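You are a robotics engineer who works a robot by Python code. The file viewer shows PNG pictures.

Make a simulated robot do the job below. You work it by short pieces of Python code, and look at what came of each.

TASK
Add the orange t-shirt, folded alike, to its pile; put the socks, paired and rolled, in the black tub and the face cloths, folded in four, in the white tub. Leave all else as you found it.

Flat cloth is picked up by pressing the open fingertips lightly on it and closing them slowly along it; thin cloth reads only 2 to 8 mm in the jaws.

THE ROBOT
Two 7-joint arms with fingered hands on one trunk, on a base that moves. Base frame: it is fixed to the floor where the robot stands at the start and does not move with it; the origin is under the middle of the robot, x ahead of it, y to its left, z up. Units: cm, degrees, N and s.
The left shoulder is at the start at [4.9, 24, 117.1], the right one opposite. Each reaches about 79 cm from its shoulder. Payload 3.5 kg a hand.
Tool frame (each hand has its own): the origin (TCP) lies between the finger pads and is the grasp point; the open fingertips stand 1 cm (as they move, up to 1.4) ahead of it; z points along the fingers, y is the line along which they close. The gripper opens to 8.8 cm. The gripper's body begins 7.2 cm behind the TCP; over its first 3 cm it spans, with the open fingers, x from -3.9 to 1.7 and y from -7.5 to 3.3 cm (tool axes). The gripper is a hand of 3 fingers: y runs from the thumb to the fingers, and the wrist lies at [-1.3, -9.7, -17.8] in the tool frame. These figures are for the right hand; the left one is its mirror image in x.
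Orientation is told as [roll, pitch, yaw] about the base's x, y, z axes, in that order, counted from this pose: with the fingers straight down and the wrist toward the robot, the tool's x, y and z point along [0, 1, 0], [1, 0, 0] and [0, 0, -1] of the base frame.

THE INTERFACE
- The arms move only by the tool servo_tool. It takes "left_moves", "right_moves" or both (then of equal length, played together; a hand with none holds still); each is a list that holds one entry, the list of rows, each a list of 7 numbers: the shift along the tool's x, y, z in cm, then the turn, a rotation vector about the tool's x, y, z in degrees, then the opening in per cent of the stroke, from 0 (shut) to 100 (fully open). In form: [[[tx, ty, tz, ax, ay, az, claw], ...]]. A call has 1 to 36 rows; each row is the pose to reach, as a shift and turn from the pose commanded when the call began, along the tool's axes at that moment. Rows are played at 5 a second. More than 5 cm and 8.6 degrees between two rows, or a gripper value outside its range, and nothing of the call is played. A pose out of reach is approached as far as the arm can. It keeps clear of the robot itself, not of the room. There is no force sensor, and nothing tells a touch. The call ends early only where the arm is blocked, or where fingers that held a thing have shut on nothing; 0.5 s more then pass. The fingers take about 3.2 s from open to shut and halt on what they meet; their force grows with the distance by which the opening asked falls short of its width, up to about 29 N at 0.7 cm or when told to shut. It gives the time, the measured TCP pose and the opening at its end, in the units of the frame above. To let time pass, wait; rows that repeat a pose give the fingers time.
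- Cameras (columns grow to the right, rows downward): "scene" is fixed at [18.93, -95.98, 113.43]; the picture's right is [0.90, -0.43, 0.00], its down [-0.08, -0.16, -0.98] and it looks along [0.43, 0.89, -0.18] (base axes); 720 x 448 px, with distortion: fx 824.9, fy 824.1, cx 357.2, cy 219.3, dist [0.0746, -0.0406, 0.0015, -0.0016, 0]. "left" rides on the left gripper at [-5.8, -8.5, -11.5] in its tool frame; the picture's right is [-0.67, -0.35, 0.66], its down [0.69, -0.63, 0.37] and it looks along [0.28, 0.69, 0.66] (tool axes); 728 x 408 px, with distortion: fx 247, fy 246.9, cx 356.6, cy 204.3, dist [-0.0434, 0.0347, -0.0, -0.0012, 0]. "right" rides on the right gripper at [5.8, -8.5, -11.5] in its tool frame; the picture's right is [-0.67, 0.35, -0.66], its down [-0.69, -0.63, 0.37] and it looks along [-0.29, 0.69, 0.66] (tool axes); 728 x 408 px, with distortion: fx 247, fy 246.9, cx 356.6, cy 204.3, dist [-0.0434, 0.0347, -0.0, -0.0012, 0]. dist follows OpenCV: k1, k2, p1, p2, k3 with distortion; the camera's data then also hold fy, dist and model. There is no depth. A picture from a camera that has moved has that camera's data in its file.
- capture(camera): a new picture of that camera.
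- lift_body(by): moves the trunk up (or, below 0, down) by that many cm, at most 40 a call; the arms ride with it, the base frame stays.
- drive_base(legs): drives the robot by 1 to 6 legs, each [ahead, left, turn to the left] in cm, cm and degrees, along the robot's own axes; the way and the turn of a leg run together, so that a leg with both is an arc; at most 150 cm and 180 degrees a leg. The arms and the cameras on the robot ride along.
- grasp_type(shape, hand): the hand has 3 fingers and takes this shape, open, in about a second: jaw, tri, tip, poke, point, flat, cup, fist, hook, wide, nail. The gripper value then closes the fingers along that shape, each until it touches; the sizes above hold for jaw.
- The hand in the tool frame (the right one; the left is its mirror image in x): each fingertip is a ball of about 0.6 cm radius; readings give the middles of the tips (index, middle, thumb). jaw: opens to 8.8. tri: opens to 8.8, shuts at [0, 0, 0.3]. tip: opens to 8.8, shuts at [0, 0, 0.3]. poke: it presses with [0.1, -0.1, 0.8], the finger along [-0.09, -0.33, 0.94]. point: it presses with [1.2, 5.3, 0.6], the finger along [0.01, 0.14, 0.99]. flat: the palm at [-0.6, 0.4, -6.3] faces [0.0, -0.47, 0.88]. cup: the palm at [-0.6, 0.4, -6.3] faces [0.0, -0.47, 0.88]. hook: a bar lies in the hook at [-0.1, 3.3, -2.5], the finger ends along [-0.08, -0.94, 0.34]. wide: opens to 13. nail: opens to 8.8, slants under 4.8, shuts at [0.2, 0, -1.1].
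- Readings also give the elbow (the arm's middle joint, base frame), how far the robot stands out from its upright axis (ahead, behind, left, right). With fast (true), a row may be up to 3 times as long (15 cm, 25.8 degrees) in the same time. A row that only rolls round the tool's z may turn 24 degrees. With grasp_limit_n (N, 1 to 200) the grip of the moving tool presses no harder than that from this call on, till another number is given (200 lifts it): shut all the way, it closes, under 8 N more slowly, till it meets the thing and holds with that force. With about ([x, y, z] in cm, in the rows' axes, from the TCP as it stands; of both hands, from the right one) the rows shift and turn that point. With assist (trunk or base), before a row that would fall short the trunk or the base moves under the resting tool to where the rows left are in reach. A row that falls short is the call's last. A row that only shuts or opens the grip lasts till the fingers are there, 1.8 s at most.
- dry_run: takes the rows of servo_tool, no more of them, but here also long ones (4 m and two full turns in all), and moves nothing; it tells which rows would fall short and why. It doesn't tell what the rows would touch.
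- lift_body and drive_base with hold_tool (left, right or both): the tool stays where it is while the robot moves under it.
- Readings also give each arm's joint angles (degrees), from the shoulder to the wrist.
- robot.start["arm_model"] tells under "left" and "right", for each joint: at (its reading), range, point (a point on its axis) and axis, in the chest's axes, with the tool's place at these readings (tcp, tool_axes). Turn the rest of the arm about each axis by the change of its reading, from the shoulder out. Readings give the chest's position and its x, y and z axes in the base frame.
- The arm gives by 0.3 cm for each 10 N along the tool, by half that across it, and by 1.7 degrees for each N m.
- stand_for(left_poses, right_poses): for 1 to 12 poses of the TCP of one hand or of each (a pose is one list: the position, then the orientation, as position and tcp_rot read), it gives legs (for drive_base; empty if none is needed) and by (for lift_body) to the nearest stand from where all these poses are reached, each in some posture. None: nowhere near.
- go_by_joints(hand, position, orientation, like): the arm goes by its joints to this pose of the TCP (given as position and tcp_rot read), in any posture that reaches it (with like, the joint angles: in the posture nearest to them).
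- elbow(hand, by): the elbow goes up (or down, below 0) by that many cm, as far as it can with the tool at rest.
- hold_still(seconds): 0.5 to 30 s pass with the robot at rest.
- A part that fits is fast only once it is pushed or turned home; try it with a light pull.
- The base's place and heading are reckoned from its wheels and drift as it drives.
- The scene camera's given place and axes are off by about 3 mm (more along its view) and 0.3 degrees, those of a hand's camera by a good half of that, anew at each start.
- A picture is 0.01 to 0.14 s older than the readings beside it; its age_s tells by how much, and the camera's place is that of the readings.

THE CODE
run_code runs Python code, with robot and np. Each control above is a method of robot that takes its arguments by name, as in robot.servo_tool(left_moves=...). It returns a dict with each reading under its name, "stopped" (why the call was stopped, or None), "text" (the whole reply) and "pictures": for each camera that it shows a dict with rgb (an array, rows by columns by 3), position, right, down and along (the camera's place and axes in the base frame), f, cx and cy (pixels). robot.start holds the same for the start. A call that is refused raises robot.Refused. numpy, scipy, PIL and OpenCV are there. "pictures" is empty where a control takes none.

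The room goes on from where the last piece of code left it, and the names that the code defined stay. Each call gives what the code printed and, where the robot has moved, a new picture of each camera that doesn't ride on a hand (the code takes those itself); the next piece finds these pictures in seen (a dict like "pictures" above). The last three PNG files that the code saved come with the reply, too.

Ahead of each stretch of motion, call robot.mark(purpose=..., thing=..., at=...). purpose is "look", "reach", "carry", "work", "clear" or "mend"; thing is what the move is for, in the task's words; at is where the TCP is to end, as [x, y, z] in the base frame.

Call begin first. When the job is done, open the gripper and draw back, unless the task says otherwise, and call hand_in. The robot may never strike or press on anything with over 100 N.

Request:
begin()

```text
The code runs in /workdir/runs/start0.
time: 0.0
left_position: [36.77, 29.36, 93.19]
left_tcp_rot: [0.0, 0.1, 0.0]
left_grip_width: 8.74
left_shape: jaw
left_fingertips: [[-0.47, 4.86, 0.22], [0.88, 5.04, 0.35], [0.02, -4.99, 0.08]]
left_joint angles: [17.2, -5.9, 25.3, 144.1, 116.5, 156.8, 93.1]
left_elbow: [12.6, 21.5, 87.9]
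right_position: [46.9, 0.63, 100.16]
right_tcp_rot: [-0.1, 0.2, -0.1]
right_grip_width: 8.76
right_shape: jaw
right_fingertips: [[0.49, 4.88, 0.22], [-0.9, 4.93, 0.35], [-0.02, -4.99, 0.09]]
right_joint angles: [115.7, 36.5, -100.4, 111.1, -137.6, 82.1, -96.1]
right_elbow: [34.5, -26.5, 130.4]
trunk travel left (down, up): [-25.0, 20.4]
robot x, y, heading: [-0.04, 0.01, -0.3]
stands out: [53.0, 23.0, 35.0, 33.0]
chest position: [0.66, 0.06, 117.42]
chest axes: [[0.9935, -0.0001, -0.1138], [0.0, 1.0, -0.0005], [0.1138, 0.0005, 0.9935]]
at 0 s; pictures: scene
```

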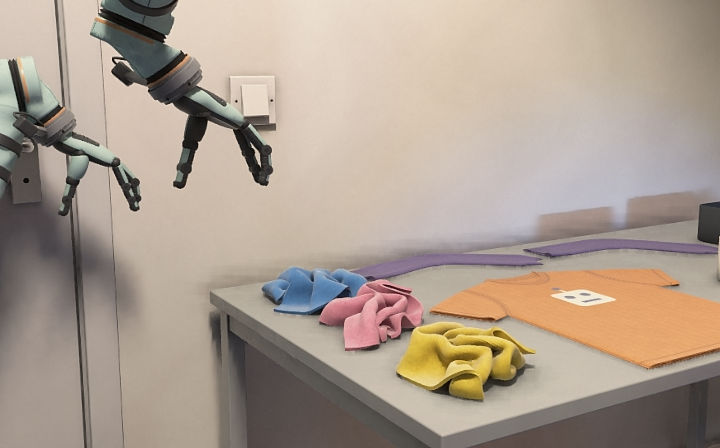

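```python
from PIL import Image
import json
print(robot.start.keys())
print(robot.start['text'])
print(robot.start['arm_model'])
for c in ['left','right','scene']:
    r=robot.capture(camera=c)
    p=r['pictures'][c]
    print({k:v for k,v in p.items() if k!='rgb'})
    Image.fromarray(p['rgb']).resize((p['rgb'].shape[1]*2,p['rgb'].shape[0]*2),Image.LANCZOS).save(c+'.png')
```

```text
dict_keys(['stopped', 'text', 'time', 'left_position', 'left_tcp_rot', 'left_grip_width', 'left_shape', 'left_fingertips', 'left_joint angles', 'left_elbow', 'right_position', 'right_tcp_rot', 'right_grip_width', 'right_shape', 'right_fingertips', 'right_joint angles', 'right_elbow', 'trunk travel left (down, up)', 'robot x, y, heading', 'stands out', 'chest position', 'chest axes', 'pictures', 'arm_model'])
time: 0.0
left_position: [36.77, 29.36, 93.19]
left_tcp_rot: [0.0, 0.1, 0.0]
left_grip_width: 8.74
left_shape: jaw
left_fingertips: [[-0.47, 4.86, 0.22], [0.88, 5.04, 0.35], [0.02, -4.99, 0.08]]
left_joint angles: [17.2, -5.9, 25.3, 144.1, 116.5, 156.8, 93.1]
left_elbow: [12.6, 21.5, 87.9]
right_position: [46.9, 0.63, 100.16]
right_tcp_rot: [-0.1, 0.2, -0.1]
right_grip_width: 8.76
right_shape: jaw
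right_fingertips: [[0.49, 4.88, 0.22], [-0.9, 4.93, 0.35], [-0.02, -4.99, 0.09]]
right_joint angles: [115.7, 36.5, -100.4, 111.1, -137.6, 82.1, -96.1]
right_elbow: [34.5, -26.5, 130.4]
trunk travel left (down, up): [-25.0, 20.4]
robot x, y, heading: [-0.04, 0.01, -0.3]
stands out: [53.0, 23.0, 35.0, 33.0]
chest position: [0.66, 0.06, 117.42]
chest axes: [[0.9935, -0.0001, -0.1138], [0.0, 1.0, -0.0005], [0.1138, 0.0005, 0.9935]]
{'left': {'at': [17.21, -5.92, 25.34, 144.12, 116.46, 156.76, 93.13], 'range': [[-66.0, 170.0], [-23.0, 147.0], [-147.0, 147.0], [2.0, 144.0], [-164.0, 164.0], [-164.0, 164.0], [-172.0, 172.0]], 'point': [[3.69, 17.24, 0.1], [4.28, 23.96, 0.19], [6.76, 22.92, -8.43], [15.18, 21.49, -27.92], [20.64, 24.8, -20.75], [26.71, 30.53, -3.2], [30.5, 30.53, -7.18]], 'axis': [[0.0008, -0.9552, -0.296], [0.9545, -0.0875, 0.2851], [-0.2746, 0.1149, 0.9547], [0.3033, -0.9318, 0.1994], [-0.3123, -0.2949, -0.903], [-0.9711, 0.0479, -0.2336], [-0.6893, -0.0003, 0.7244]], 'slides': [False, False, False, False, False, False, False], 'tcp': [38.37, 29.27, -19.76], 'tool_axes': [[0.0005, 1.0, 0.0008], [0.9934, -0.0005, 0.1146], [0.1145, 0.0008, -0.9934]]}, 'right': {'at': [115.71, 36.49, -100.4, 111.08, -137.61, 82.06, -96.08], 'range': [[-66.0, 170.0], [-23.0, 147.0], [-147.0, 147.0], [2.0, 144.0], [-164.0, 164.0], [-164.0, 164.0], [-172.0, 172.0]], 'point': [[3.69, -17.36, 0.09], [5.48, -23.25, 2.82], [13.15, -25.02, 7.25], [32.12, -26.58, 16.75], [35.18, -18.04, 13.65], [35.99, -0.7, 4.89], [39.77, -0.71, 0.9]], 'axis': [[-0.0007, -0.9555, 0.2951], [0.436, -0.2658, -0.8598], [0.8491, -0.195, 0.4909], [-0.3751, 0.4319, 0.8203], [0.0416, 0.8918, -0.4505], [-0.28, 0.0912, -0.9557], [0.6885, -0.0018, -0.7252]], 'slides': [False, False, False, False, False, False, False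], 'tcp': [47.63, 0.53, -11.68], 'tool_axes': [[0.0016, 1.0, -0.001], [0.9936, -0.0014, 0.1134], [0.1134, -0.0012, -0.9936]]}}
{'position': array([ 28.31,  23.57, 104.7 ]), 'right': array([-0.3496, -0.67  , -0.6549]), 'down': array([-0.6295,  0.6857, -0.3655]), 'along': array([ 0.694 ,  0.2845, -0.6615]), 'f': 247.0, 'cx': 356.6, 'cy': 204.3, 'fy': 246.9, 'dist': array([-0.0434,  0.0347, -0.    , -0.0012,  0.    ]), 'model': 'radial', 'age_s': 0.035}
{'position': array([ 38.5 ,   6.4 , 111.76]), 'right': array([ 0.3493, -0.6688,  0.6563]), 'down': array([-0.6312, -0.6856, -0.3627]), 'along': array([ 0.6924, -0.2876, -0.6616]), 'f': 247.0, 'cx': 356.6, 'cy': 204.3, 'fy': 246.9, 'dist': array([-0.0434,  0.0347, -0.    , -0.0012,  0.    ]), 'model': 'radial', 'age_s': 0.031}
{'position': array([ 18.93, -95.98, 113.43]), 'right': array([ 0.9008, -0.4343,  0.    ]), 'down': array([-0.0771, -0.16  , -0.9841]), 'along': array([ 0.4274,  0.8865, -0.1776]), 'f': 824.9, 'cx': 357.2, 'cy': 219.3, 'fy': 824.1, 'dist': array([ 0.0746, -0.0406,  0.0015, -0.0016,  0.    ]), 'model': 'radial', 'age_s': 0.044}
at 0 s; pictures: left.png, right.png, scene.png
```

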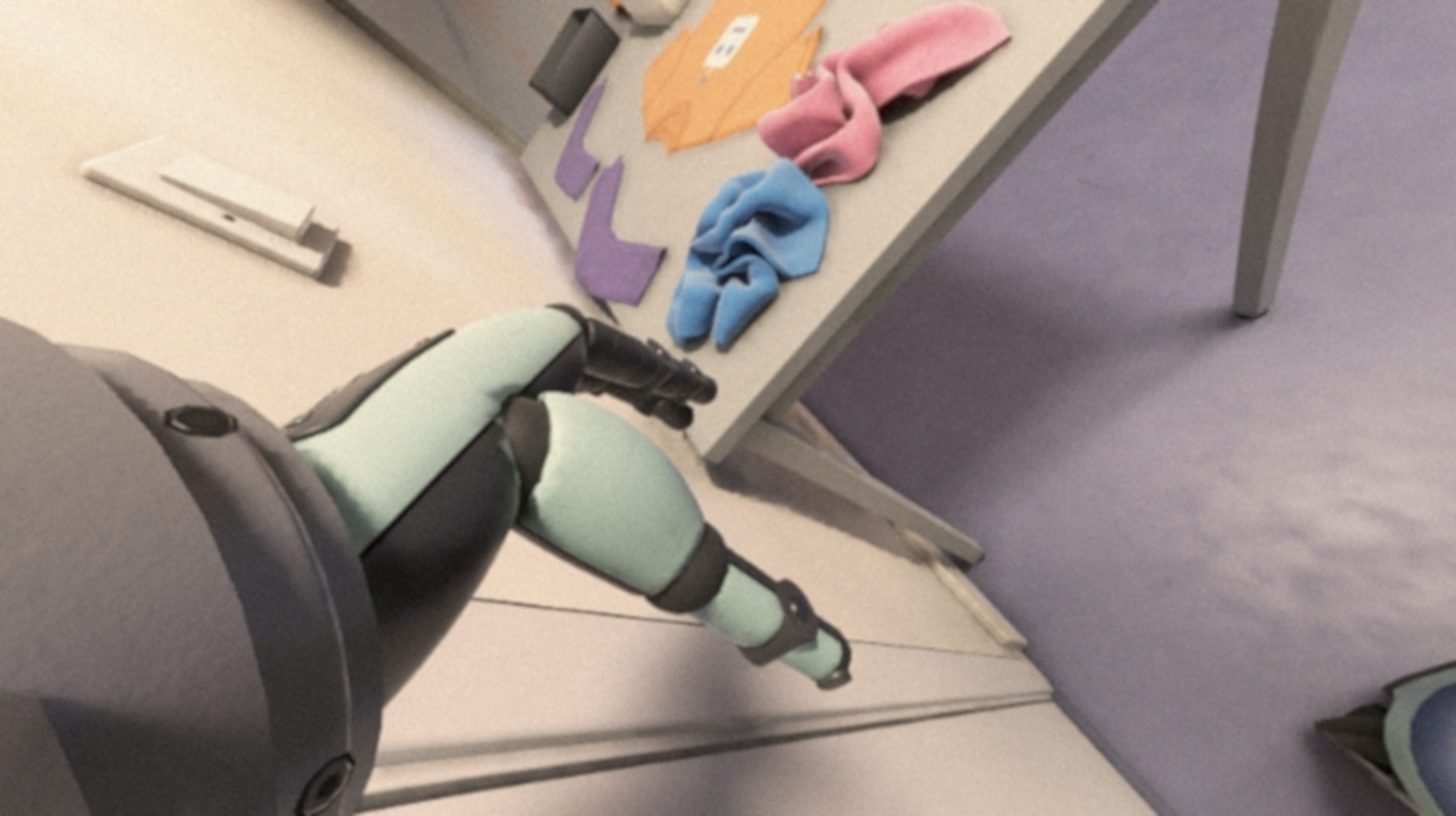

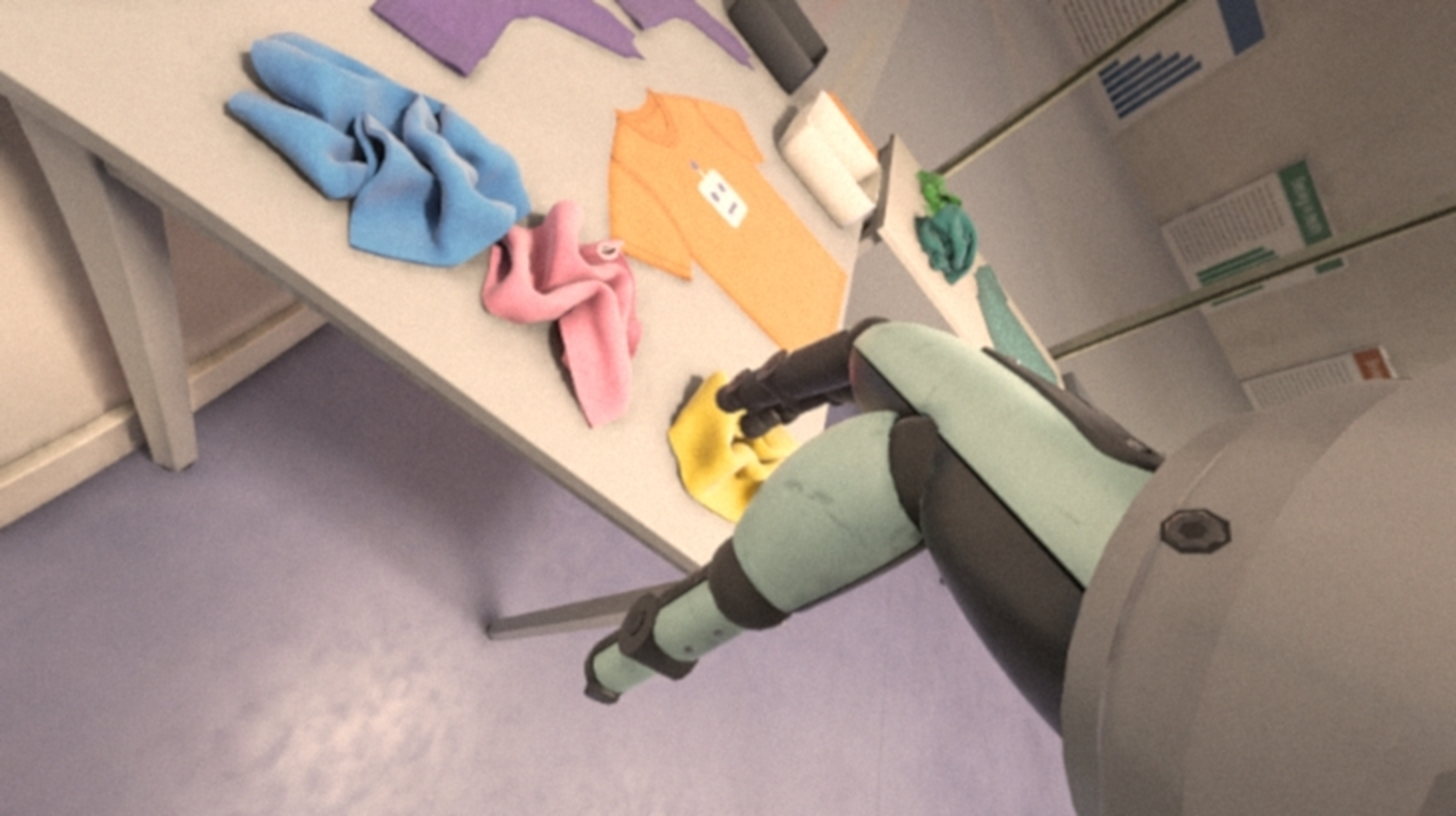

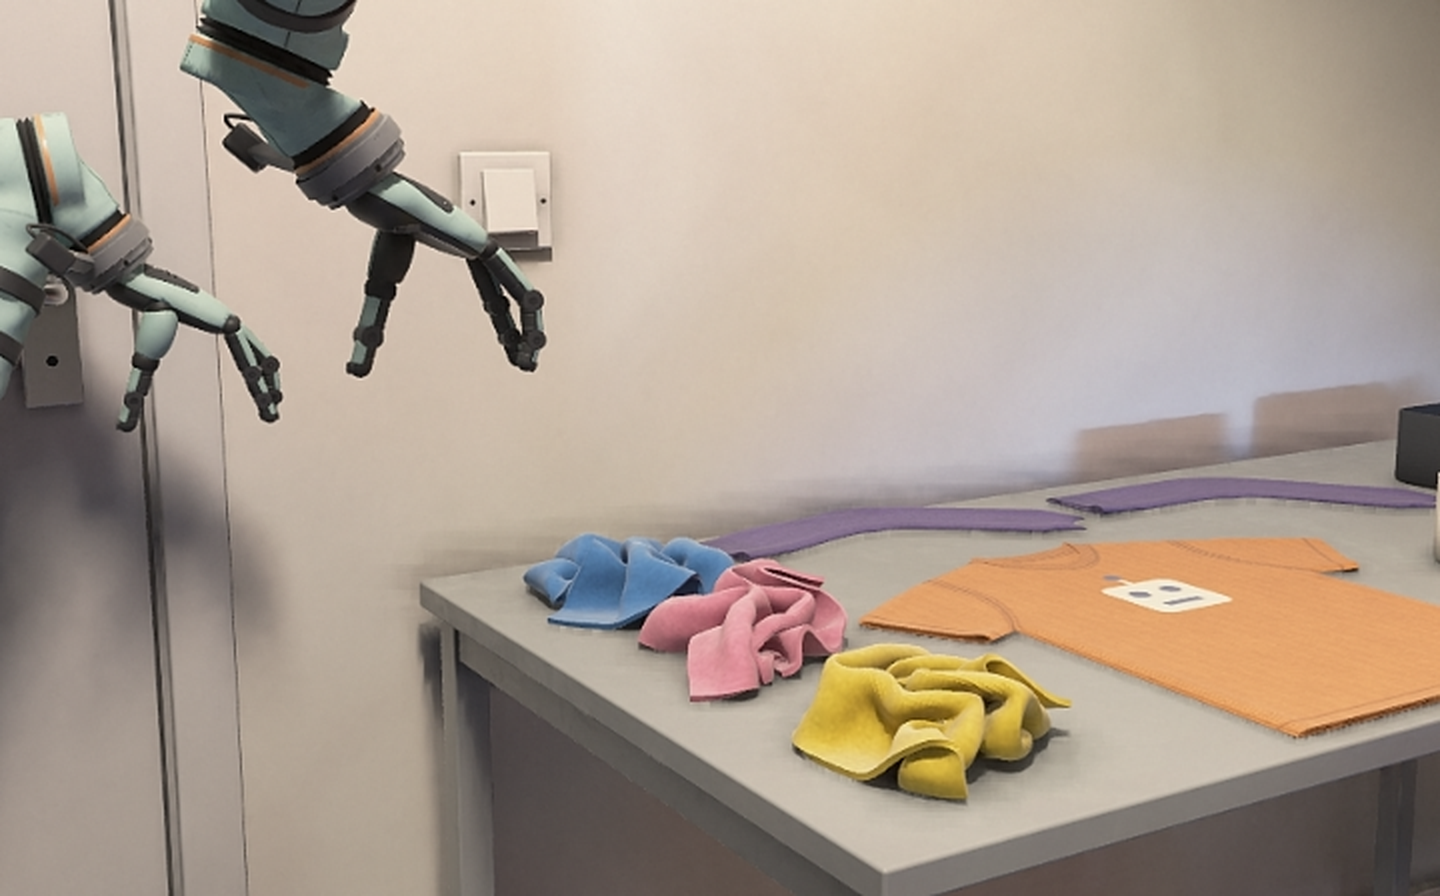

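```python
import cv2
from scipy.spatial.transform import Rotation as Rot
def Kd(p):
    return np.array([[p['f'],0,p['cx']],[0,p.get('fy',p['f']),p['cy']],[0,0,1.]]), np.array(p['dist'],float)
def camR(p): return np.array([p['right'],p['down'],p['along']],float)
def ray(p,u,v):
    K,d=Kd(p)
    x=cv2.undistortPointsIter(np.array([[[u,v]]],float),K,d,None,None,(cv2.TERM_CRITERIA_COUNT|cv2.TERM_CRITERIA_EPS,50,1e-9))[0,0]
    r=camR(p).T@np.array([x[0],x[1],1.]); return r/np.linalg.norm(r)
def onz(p,u,v,z):
    r=ray(p,u,v); o=np.array(p['position']); return o+r*(z-o[2])/r[2]
def proj(p,P):
    P=np.asarray(P,float); sh=P.shape[:-1]
    Q=(P.reshape(-1,3)-p['position'])@camR(p).T
    z=Q[:,2]; x=Q[:,0]/z; y=Q[:,1]/z
    K,d=Kd(p); r2=x*x+y*y
    rad=1+d[0]*r2+d[1]*r2**2+d[4]*r2**3
    xd=x*rad+2*d[2]*x*y+d[3]*(r2+2*x*x); yd=y*rad+d[2]*(r2+2*y*y)+2*d[3]*x*y
    u=K[0,0]*xd+K[0,2]; v=K[1,1]*yd+K[1,2]
    bad=(z<=0.1)|(r2>(3.5 if p['f']<400 else 0.5))
    u[bad]=-1e4; v[bad]=-1e4
    return np.stack([u,v],-1).reshape(*sh,2)
def tri(obs):
    A=np.zeros((3,3)); b=np.zeros(3)
    for p,u,v in obs:
        r=ray(p,u,v); M=np.eye(3)-np.outer(r,r); A+=M; b+=M@np.array(p['position'])
    X=np.linalg.solve(A,b)
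    res=[np.linalg.norm(np.cross(X-p['position'],ray(p,u,v))) for p,u,v in obs]
    return X,np.round(res,2)
def cap(c): return robot.capture(camera=c)['pictures'][c]
def save(p,name,s=2,box=None):
    im=Image.fromarray(p['rgb'])
    if box: im=im.crop(box)
    im.resize((int(im.width*s),int(im.height*s)),Image.LANCZOS).save(name)
def ortho(p,x0,x1,y0,y1,z,s=8,grid=10,name=None):
    # image: x to right, y up
    xs=x0+(np.arange(int((x1-x0)*s))+.5)/s; ys=y1-(np.arange(int((y1-y0)*s))+.5)/s
    X,Y=np.meshgrid(xs,ys)
    uv=proj(p,np.stack([X,Y,np.full_like(X,z)],-1)).astype(np.float32)
    im=cv2.remap(p['rgb'],uv[...,0],uv[...,1],cv2.INTER_CUBIC)
    if grid:
        ov=im.copy()
        for x in np.arange(np.ceil(x0/grid)*grid,x1,grid):
            c=int((x-x0)*s); cv2.line(ov,(c,0),(c,im.shape[0]),(0,0,0),1)
        for y in np.arange(np.ceil(y0/grid)*grid,y1,grid):
            c=int((y1-y)*s); cv2.line(ov,(0,c),(im.shape[1],c),(0,0,0),1)
        im=cv2.addWeighted(im,.75,ov,.25,0)
        for x in np.arange(np.ceil(x0/grid)*grid,x1,grid):
            cv2.putText(im,'%g'%x,(int((x-x0)*s)+2,12),0,.42,(255,0,0),1,cv2.LINE_AA)
        for y in np.arange(np.ceil(y0/grid)*grid,y1,grid):
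            cv2.putText(im,'%g'%y,(2,int((y1-y)*s)-2),0,.42,(255,0,0),1,cv2.LINE_AA)
    if name: Image.fromarray(im).save(name)
    return im
S0=cap('scene');L0=cap('left');R0=cap('right')
print(tri([(S0,210.3,291.3),(L0,354,230)]))
print('blue corner',tri([(S0,274,311.5),(R0,175,122.5),(L0,409,135.5)]))
print('pink corner',tri([(S0,345,349.5),(R0,295.5,213),(L0,505,19)]))
print('logo antenna',tri([(S0,555.5,289),(R0,347.5,82.5),(L0,351,39.5)]))
print('sleeve',tri([(S0,430,311.5),(R0,310.5,125)]))
print('sleeve2',tri([(S0,496,320),(R0,345,139.5)]))
```

```text
(array([55.58891817, 38.98079133, 75.64727984]), array([0.57, 0.57]))
blue corner (array([60.94660119, 21.53643986, 76.24403812]), array([0.3 , 0.17, 0.16]))
pink corner (array([63.28143538,  0.18064544, 76.38028493]), array([0.27, 0.1 , 0.18]))
logo antenna (array([108.12759593,  11.92008477,  76.56631305]), array([0.35, 0.2 , 0.17]))
sleeve (array([82.13178493,  9.48359964, 76.83531889]), array([0.11, 0.11]))
sleeve2 (array([88.8285186 ,  1.8568978 , 76.51147794]), array([0.35, 0.35]))
at 0 s; pictures: none, as the robot has not moved
```

```python
ZT=76.0
ortho(R0,40,260,-130,60,ZT,s=6,name='a.png')
ortho(L0,40,200,-50,60,ZT,s=8,name='b.png')
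ortho(S0,40,200,-50,60,ZT,s=8,name='c.png')
```

```text
at 0 s; pictures: a.png, b.png, c.png
```

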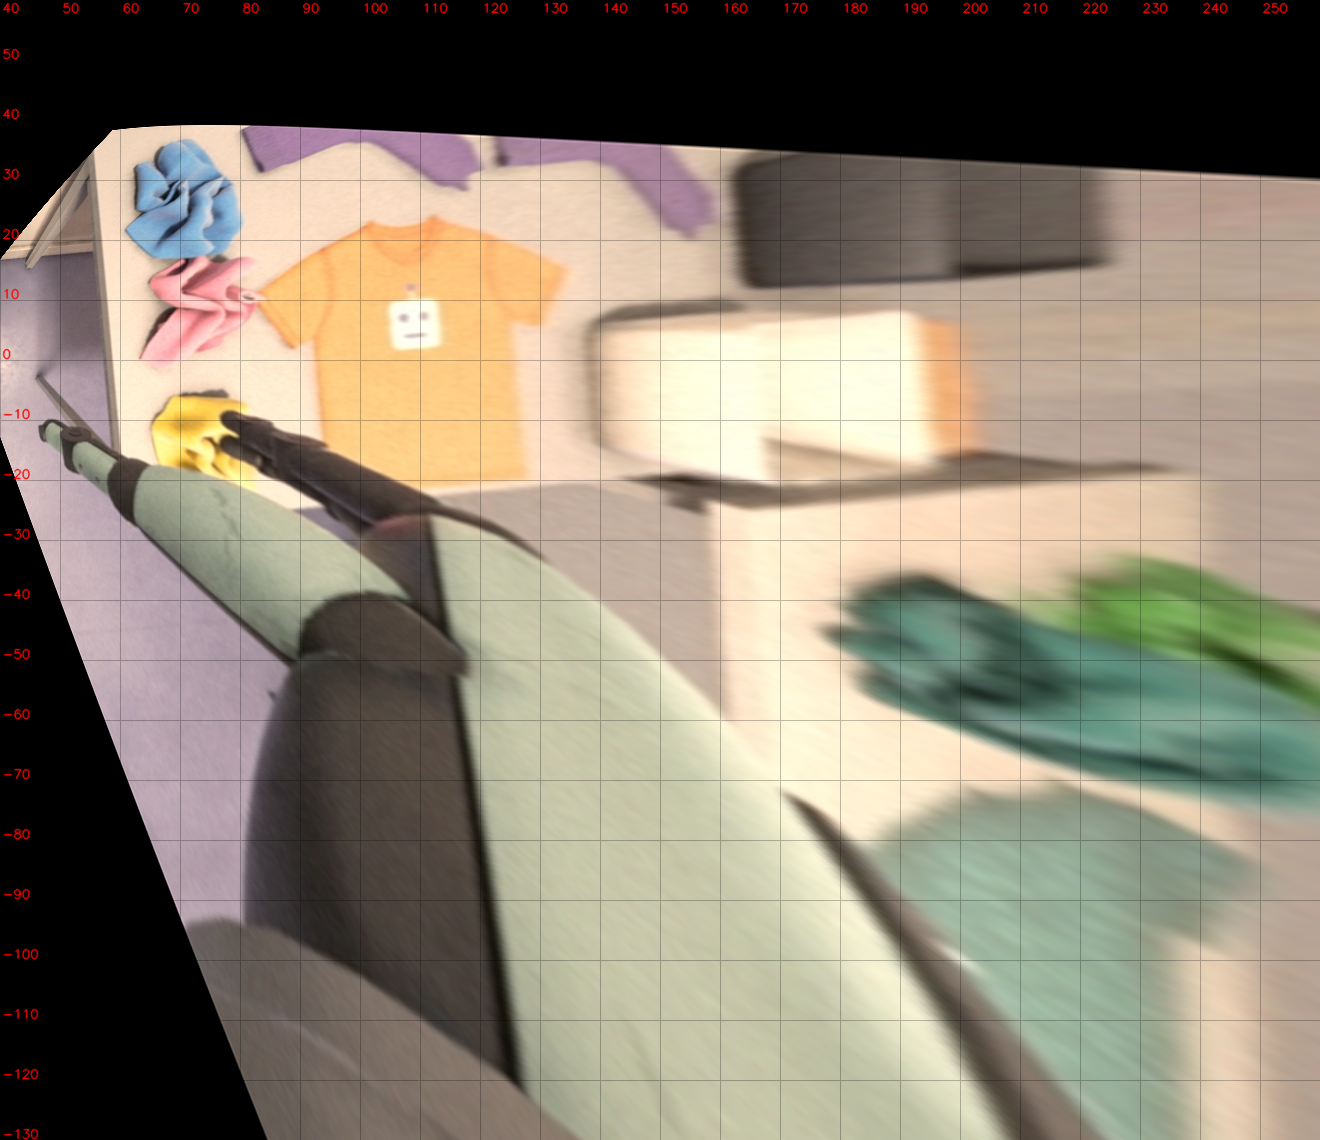

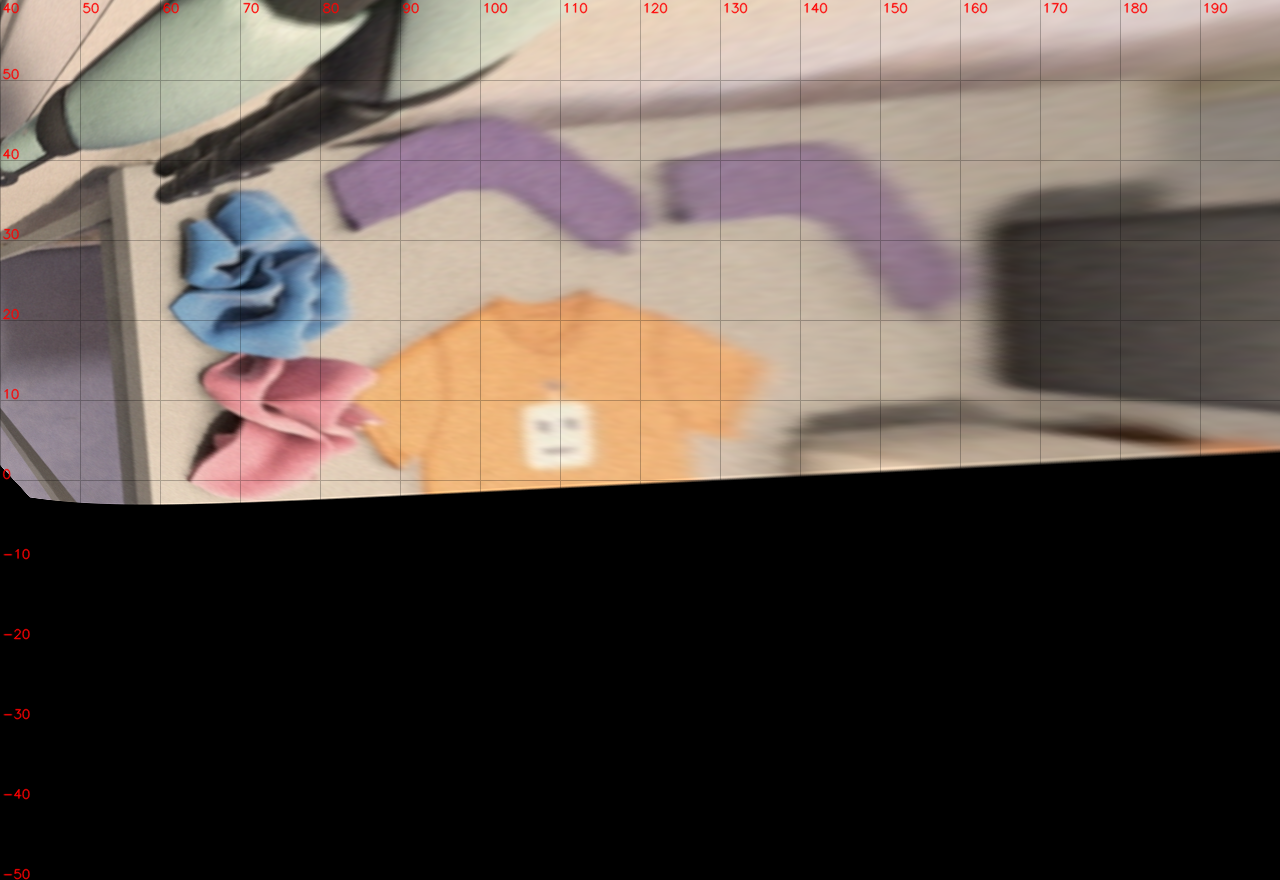

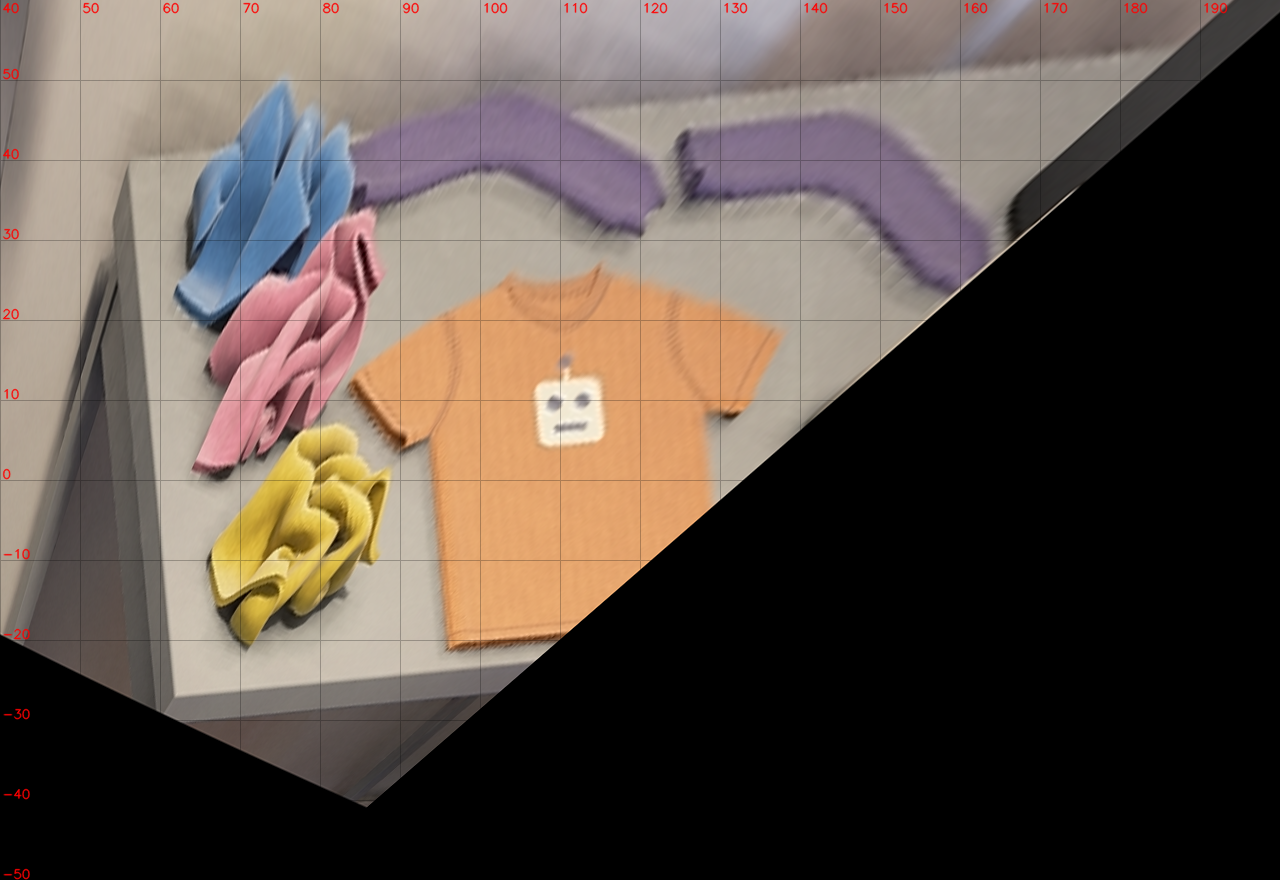

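```python
def capavg(c,n=4):
    ps=[cap(c) for _ in range(n)]
    p=dict(ps[-1]); p['rgb']=np.mean([q['rgb'].astype(float) for q in ps],0).round().astype(np.uint8); return p
R0=capavg('right');L0=capavg('left')
save(R0,'a.png',5,(340,0,600,220))
save(L0,'b.png',6,(230,0,400,110))
def virt(p,look,f=500,W=1200,H=800,name=None):
    o=np.array(p['position']); a=np.array(look,float)-o; a/=np.linalg.norm(a)
    r=np.cross(a,[0,0,1.]); r/=np.linalg.norm(r); d=np.cross(a,r)
    U,V=np.meshgrid(np.arange(W)-W/2,np.arange(H)-H/2)
    P=o+100*(a+U[...,None]/f*r+V[...,None]/f*d)
    uv=proj(p,P).astype(np.float32)
    im=cv2.remap(p['rgb'],uv[...,0],uv[...,1],cv2.INTER_CUBIC)
    if name: Image.fromarray(im).save(name)
    return dict(rgb=im,position=o,right=r,down=d,along=a,f=f,fy=f,cx=W/2,cy=H/2,dist=np.zeros(5))
v=virt(R0,[150,-40,70],f=600,name='c.png')
```

```text
at 0 s; pictures: a.png, b.png, c.png
```

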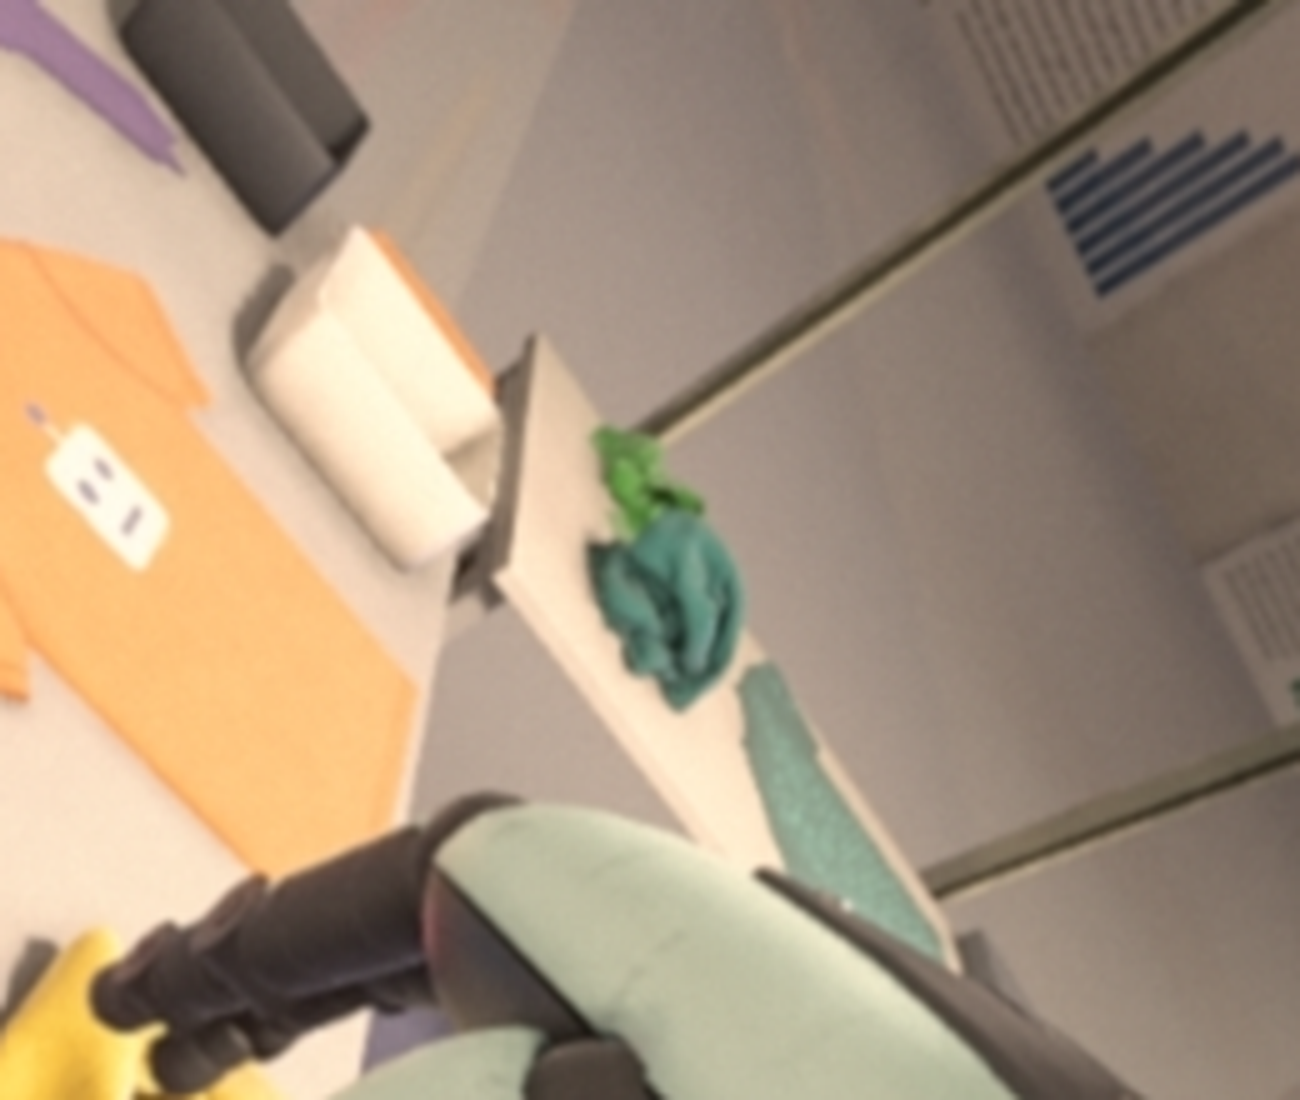

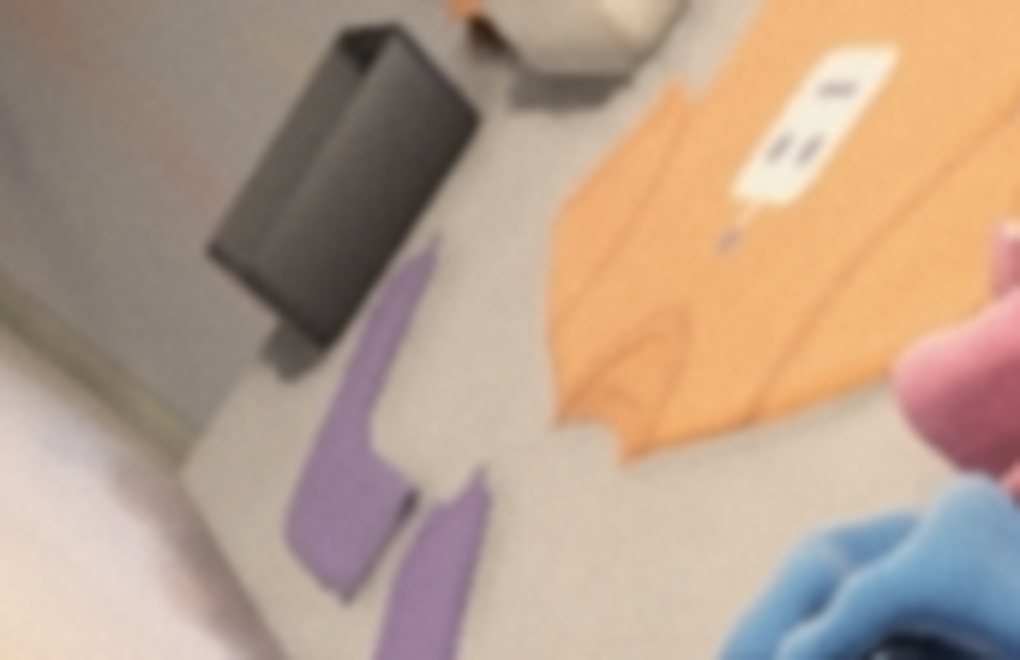

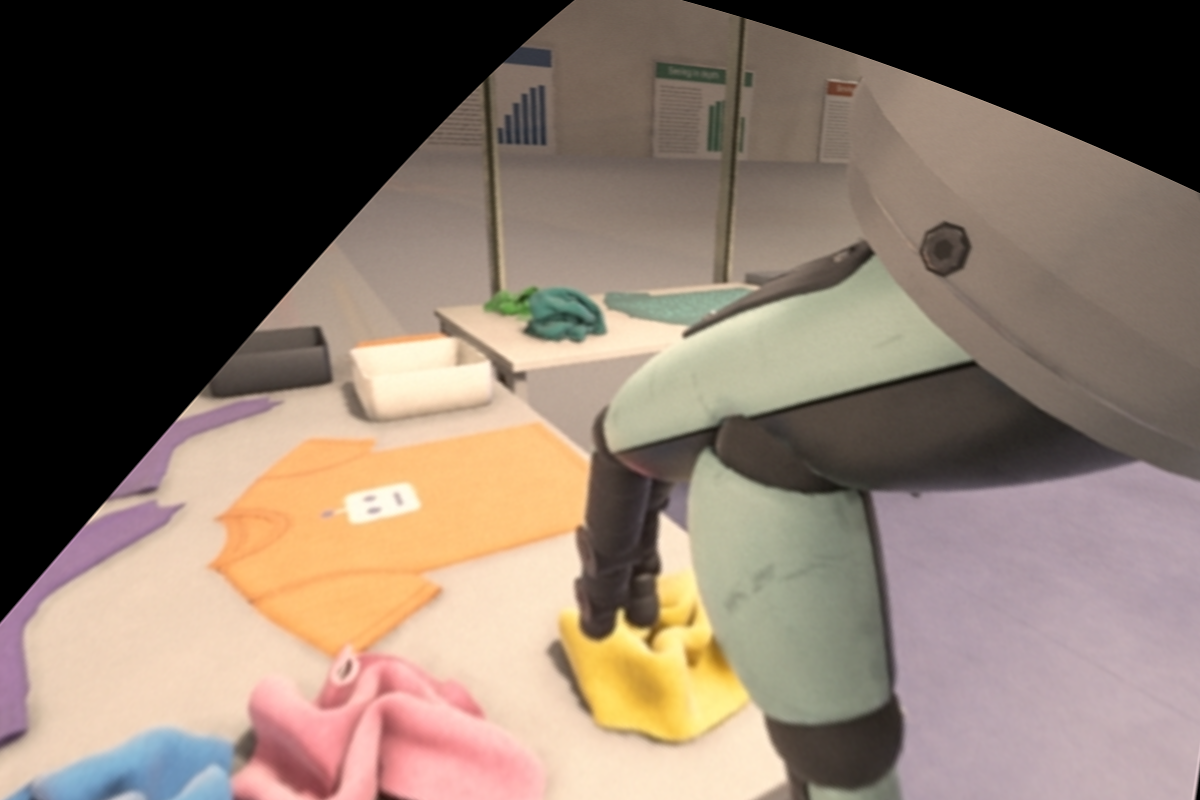

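```python
ortho(R0,-20,340,-260,80,0,s=3.4,grid=20,name='a.png')
ortho(L0,-40,200,-100,80,0,s=5,grid=20,name='b.png')
print(onz(S0,442.5,436.5,76),onz(S0,210.3,291.3,76), onz(S0,719,381,76))
print([m for m in dir(robot) if not m.startswith('_')])
```

```text
[ 61.91751812 -27.19480752  76.        ] [56.03493585 39.06226316 76.        ] [100.61583609 -28.02851935  76.        ]
['Refused', 'start']
at 0 s; pictures: a.png, b.png
```

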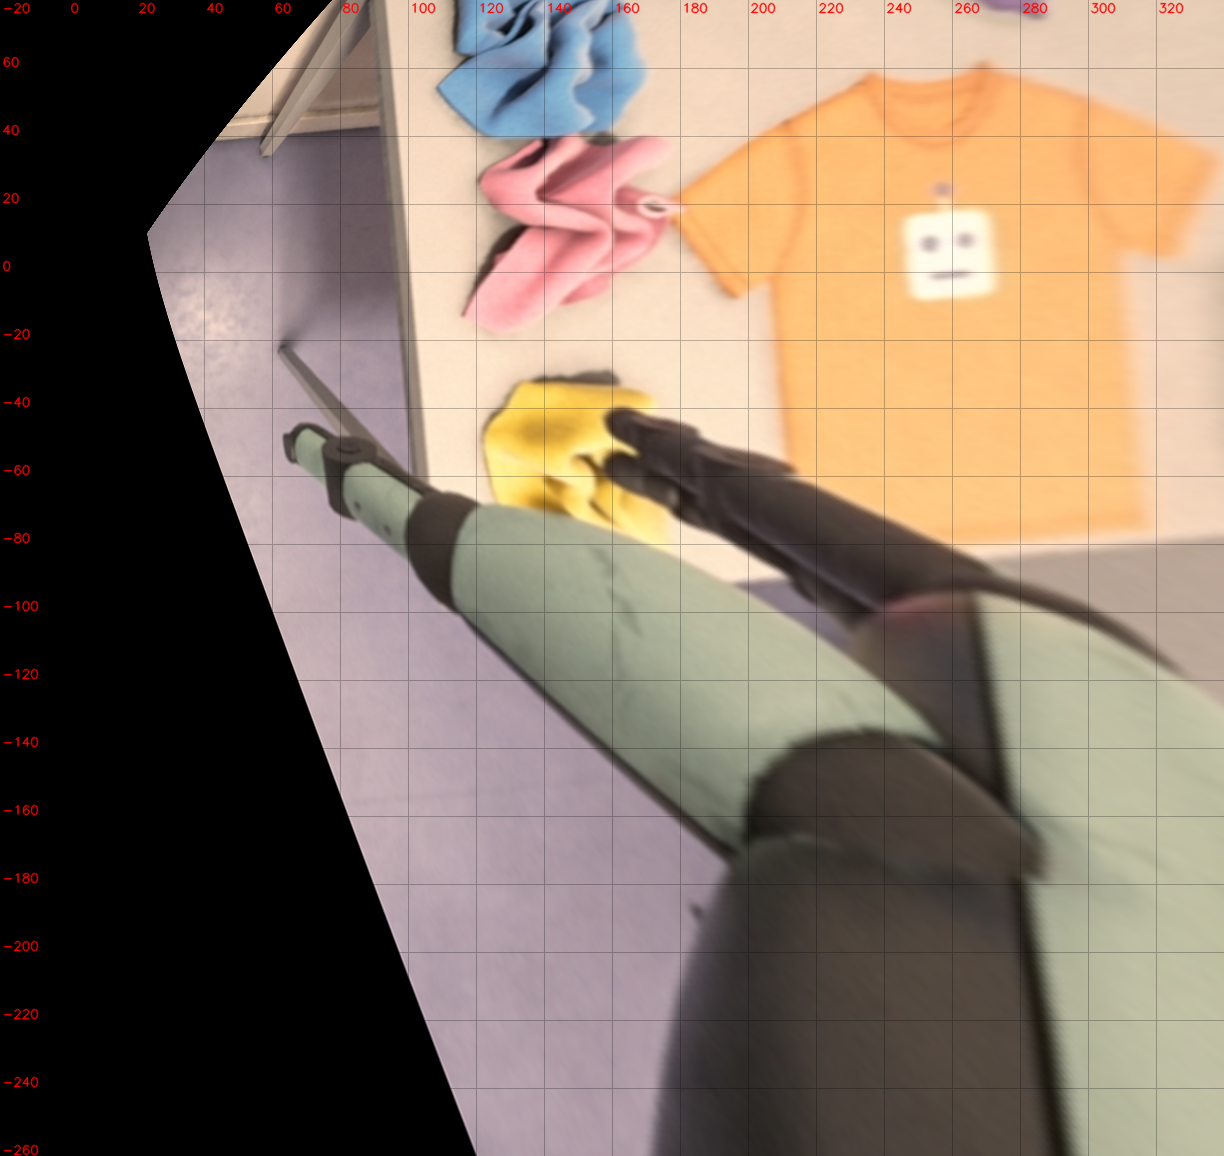

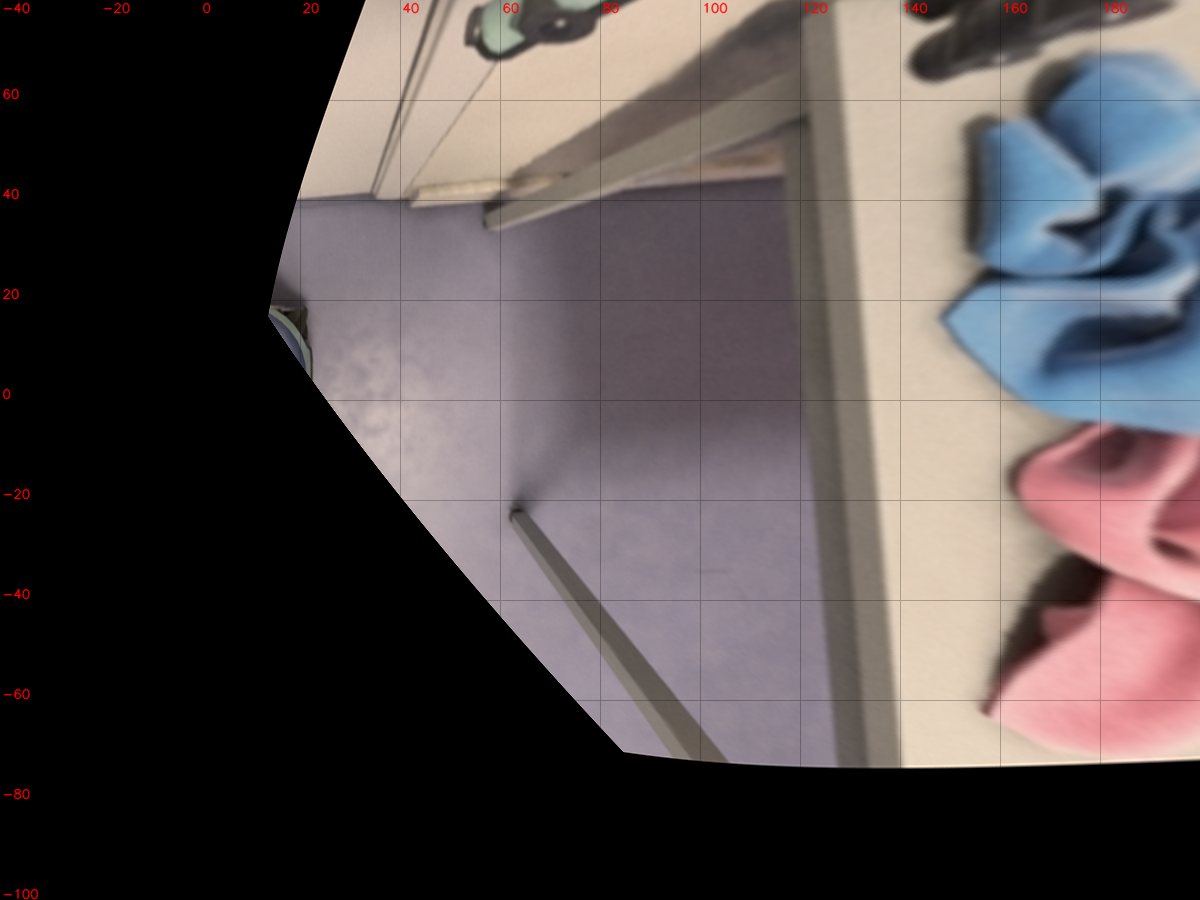

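```python
def brief(r):
    for k in ['stopped','time','left_position','left_tcp_rot','left_grip_width','right_position','right_tcp_rot','right_grip_width','robot x, y, heading','trunk travel left (down, up)']:
        print(k,r.get(k),end=' | ')
    print()
robot.mark(purpose='reach',thing='the front of the table with the orange t-shirt',at=[122,-69,100])
r=robot.drive_base(legs=[[35,-56,0],[40,-13,0]])
print(r['text'])
R1=capavg('right');L1=capavg('left')
save(R1,'a.png');save(L1,'b.png')
```

```text
time: 6.3
left_position: [111.28, -41.45, 93.15]
left_tcp_rot: [0.0, 0.2, -0.3]
left_grip_width: 8.76
left_shape: jaw
left_fingertips: [[-0.47, 4.86, 0.22], [0.88, 5.04, 0.35], [0.02, -4.99, 0.08]]
left_joint angles: [17.2, -5.8, 25.3, 144.0, 116.3, 156.9, 93.1]
left_elbow: [86.9, -49.1, 87.9]
right_position: [121.28, -70.2, 100.07]
right_tcp_rot: [-0.1, 0.3, -0.3]
right_grip_width: 8.76
right_shape: jaw
right_fingertips: [[0.49, 4.88, 0.22], [-0.9, 4.93, 0.35], [-0.02, -4.99, 0.09]]
right_joint angles: [115.7, 36.4, -100.4, 111.0, -137.5, 82.0, -96.2]
right_elbow: [108.6, -97.3, 130.4]
trunk travel left (down, up): [-25.0, 20.4]
robot x, y, heading: [74.56, -70.48, -0.6]
stands out: [53.0, 26.0, 35.0, 33.0]
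chest position: [75.03, -70.59, 117.42]
chest axes: [[0.9934, -0.0045, -0.1148], [0.0045, 1.0, -0.0002], [0.1148, -0.0004, 0.9934]]
at 6 s; pictures: scene, a.png, b.png
```

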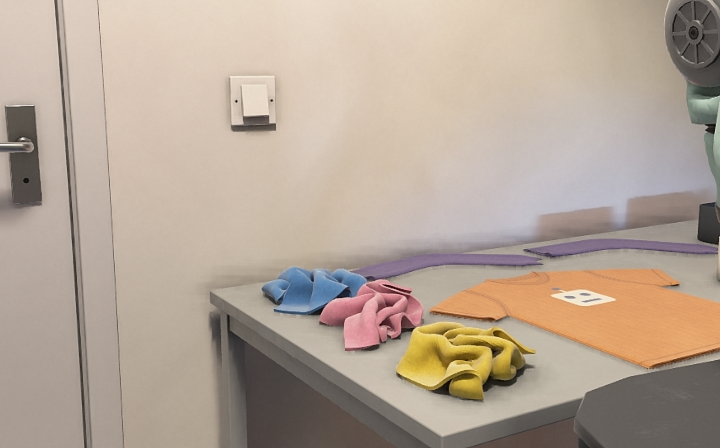

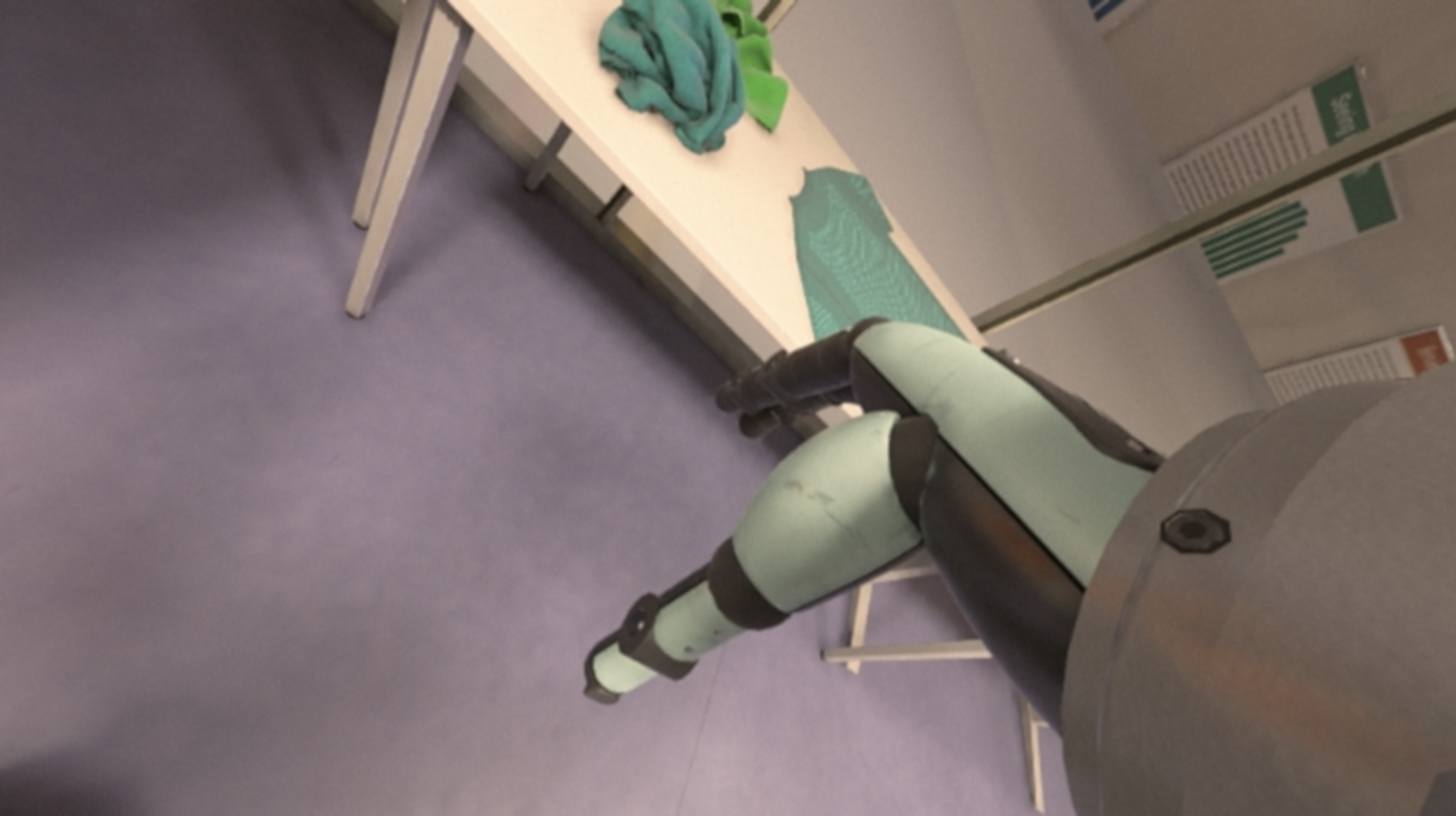

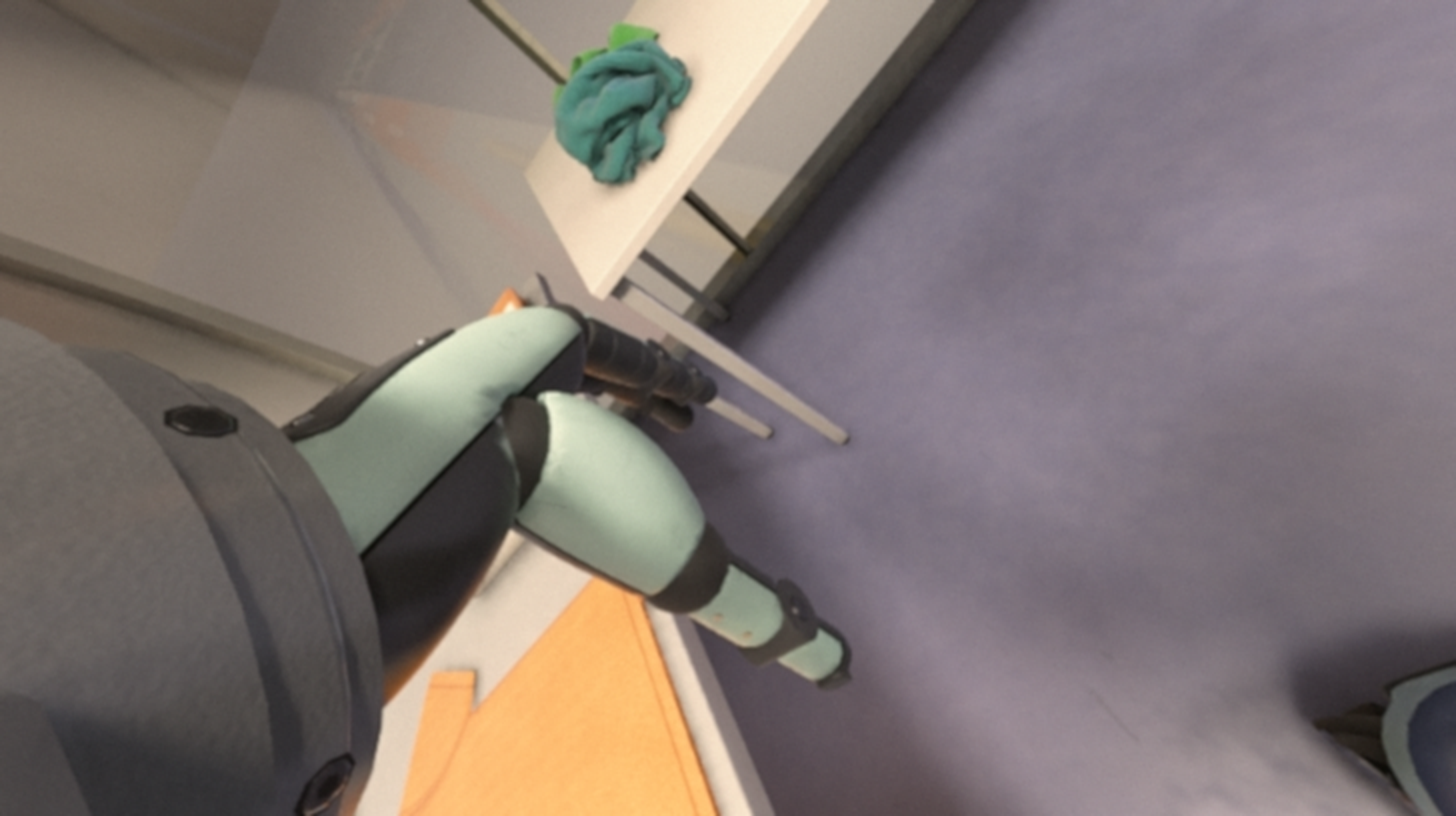

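```python
print('corner near',tri([(L1,299,147),(R0,340+497/5,576/5)]))
print('corner far',tri([(L1,263,88),(R0,340+535/5,337/5)]))
print('leg',onz(L1,423,220,0),onz(R1,177,158,0),'leg main',onz(L1,385,217,0),onz(R1,180,113,0))
print('green tip',tri([(L1,329,17),(R1,386,65)]))
save(R1,'a.png',6,(280,0,500,180))
save(L1,'b.png',6,(230,0,400,170))
ortho(R1,140,240,-150,0,76,s=7,name='c.png')
```

```text
corner near (array([170.37818129, -26.97870493,  73.17928188]), array([0.34, 0.34]))
corner far (array([247.60600981, -20.37476462,  73.83259531]), array([0.08, 0.08]))
leg [170.51776275 -29.67124678   0.        ] [ 1.70415663e+02 -3.00597415e+01  1.42108547e-14] leg main [188.62538832 -14.08508066   0.        ] [188.23406833 -14.39149475   0.        ]
green tip (array([213.6952375 , -62.88727958,  76.64005533]), array([0.21, 0.21]))
at 6 s; pictures: a.png, b.png, c.png
```

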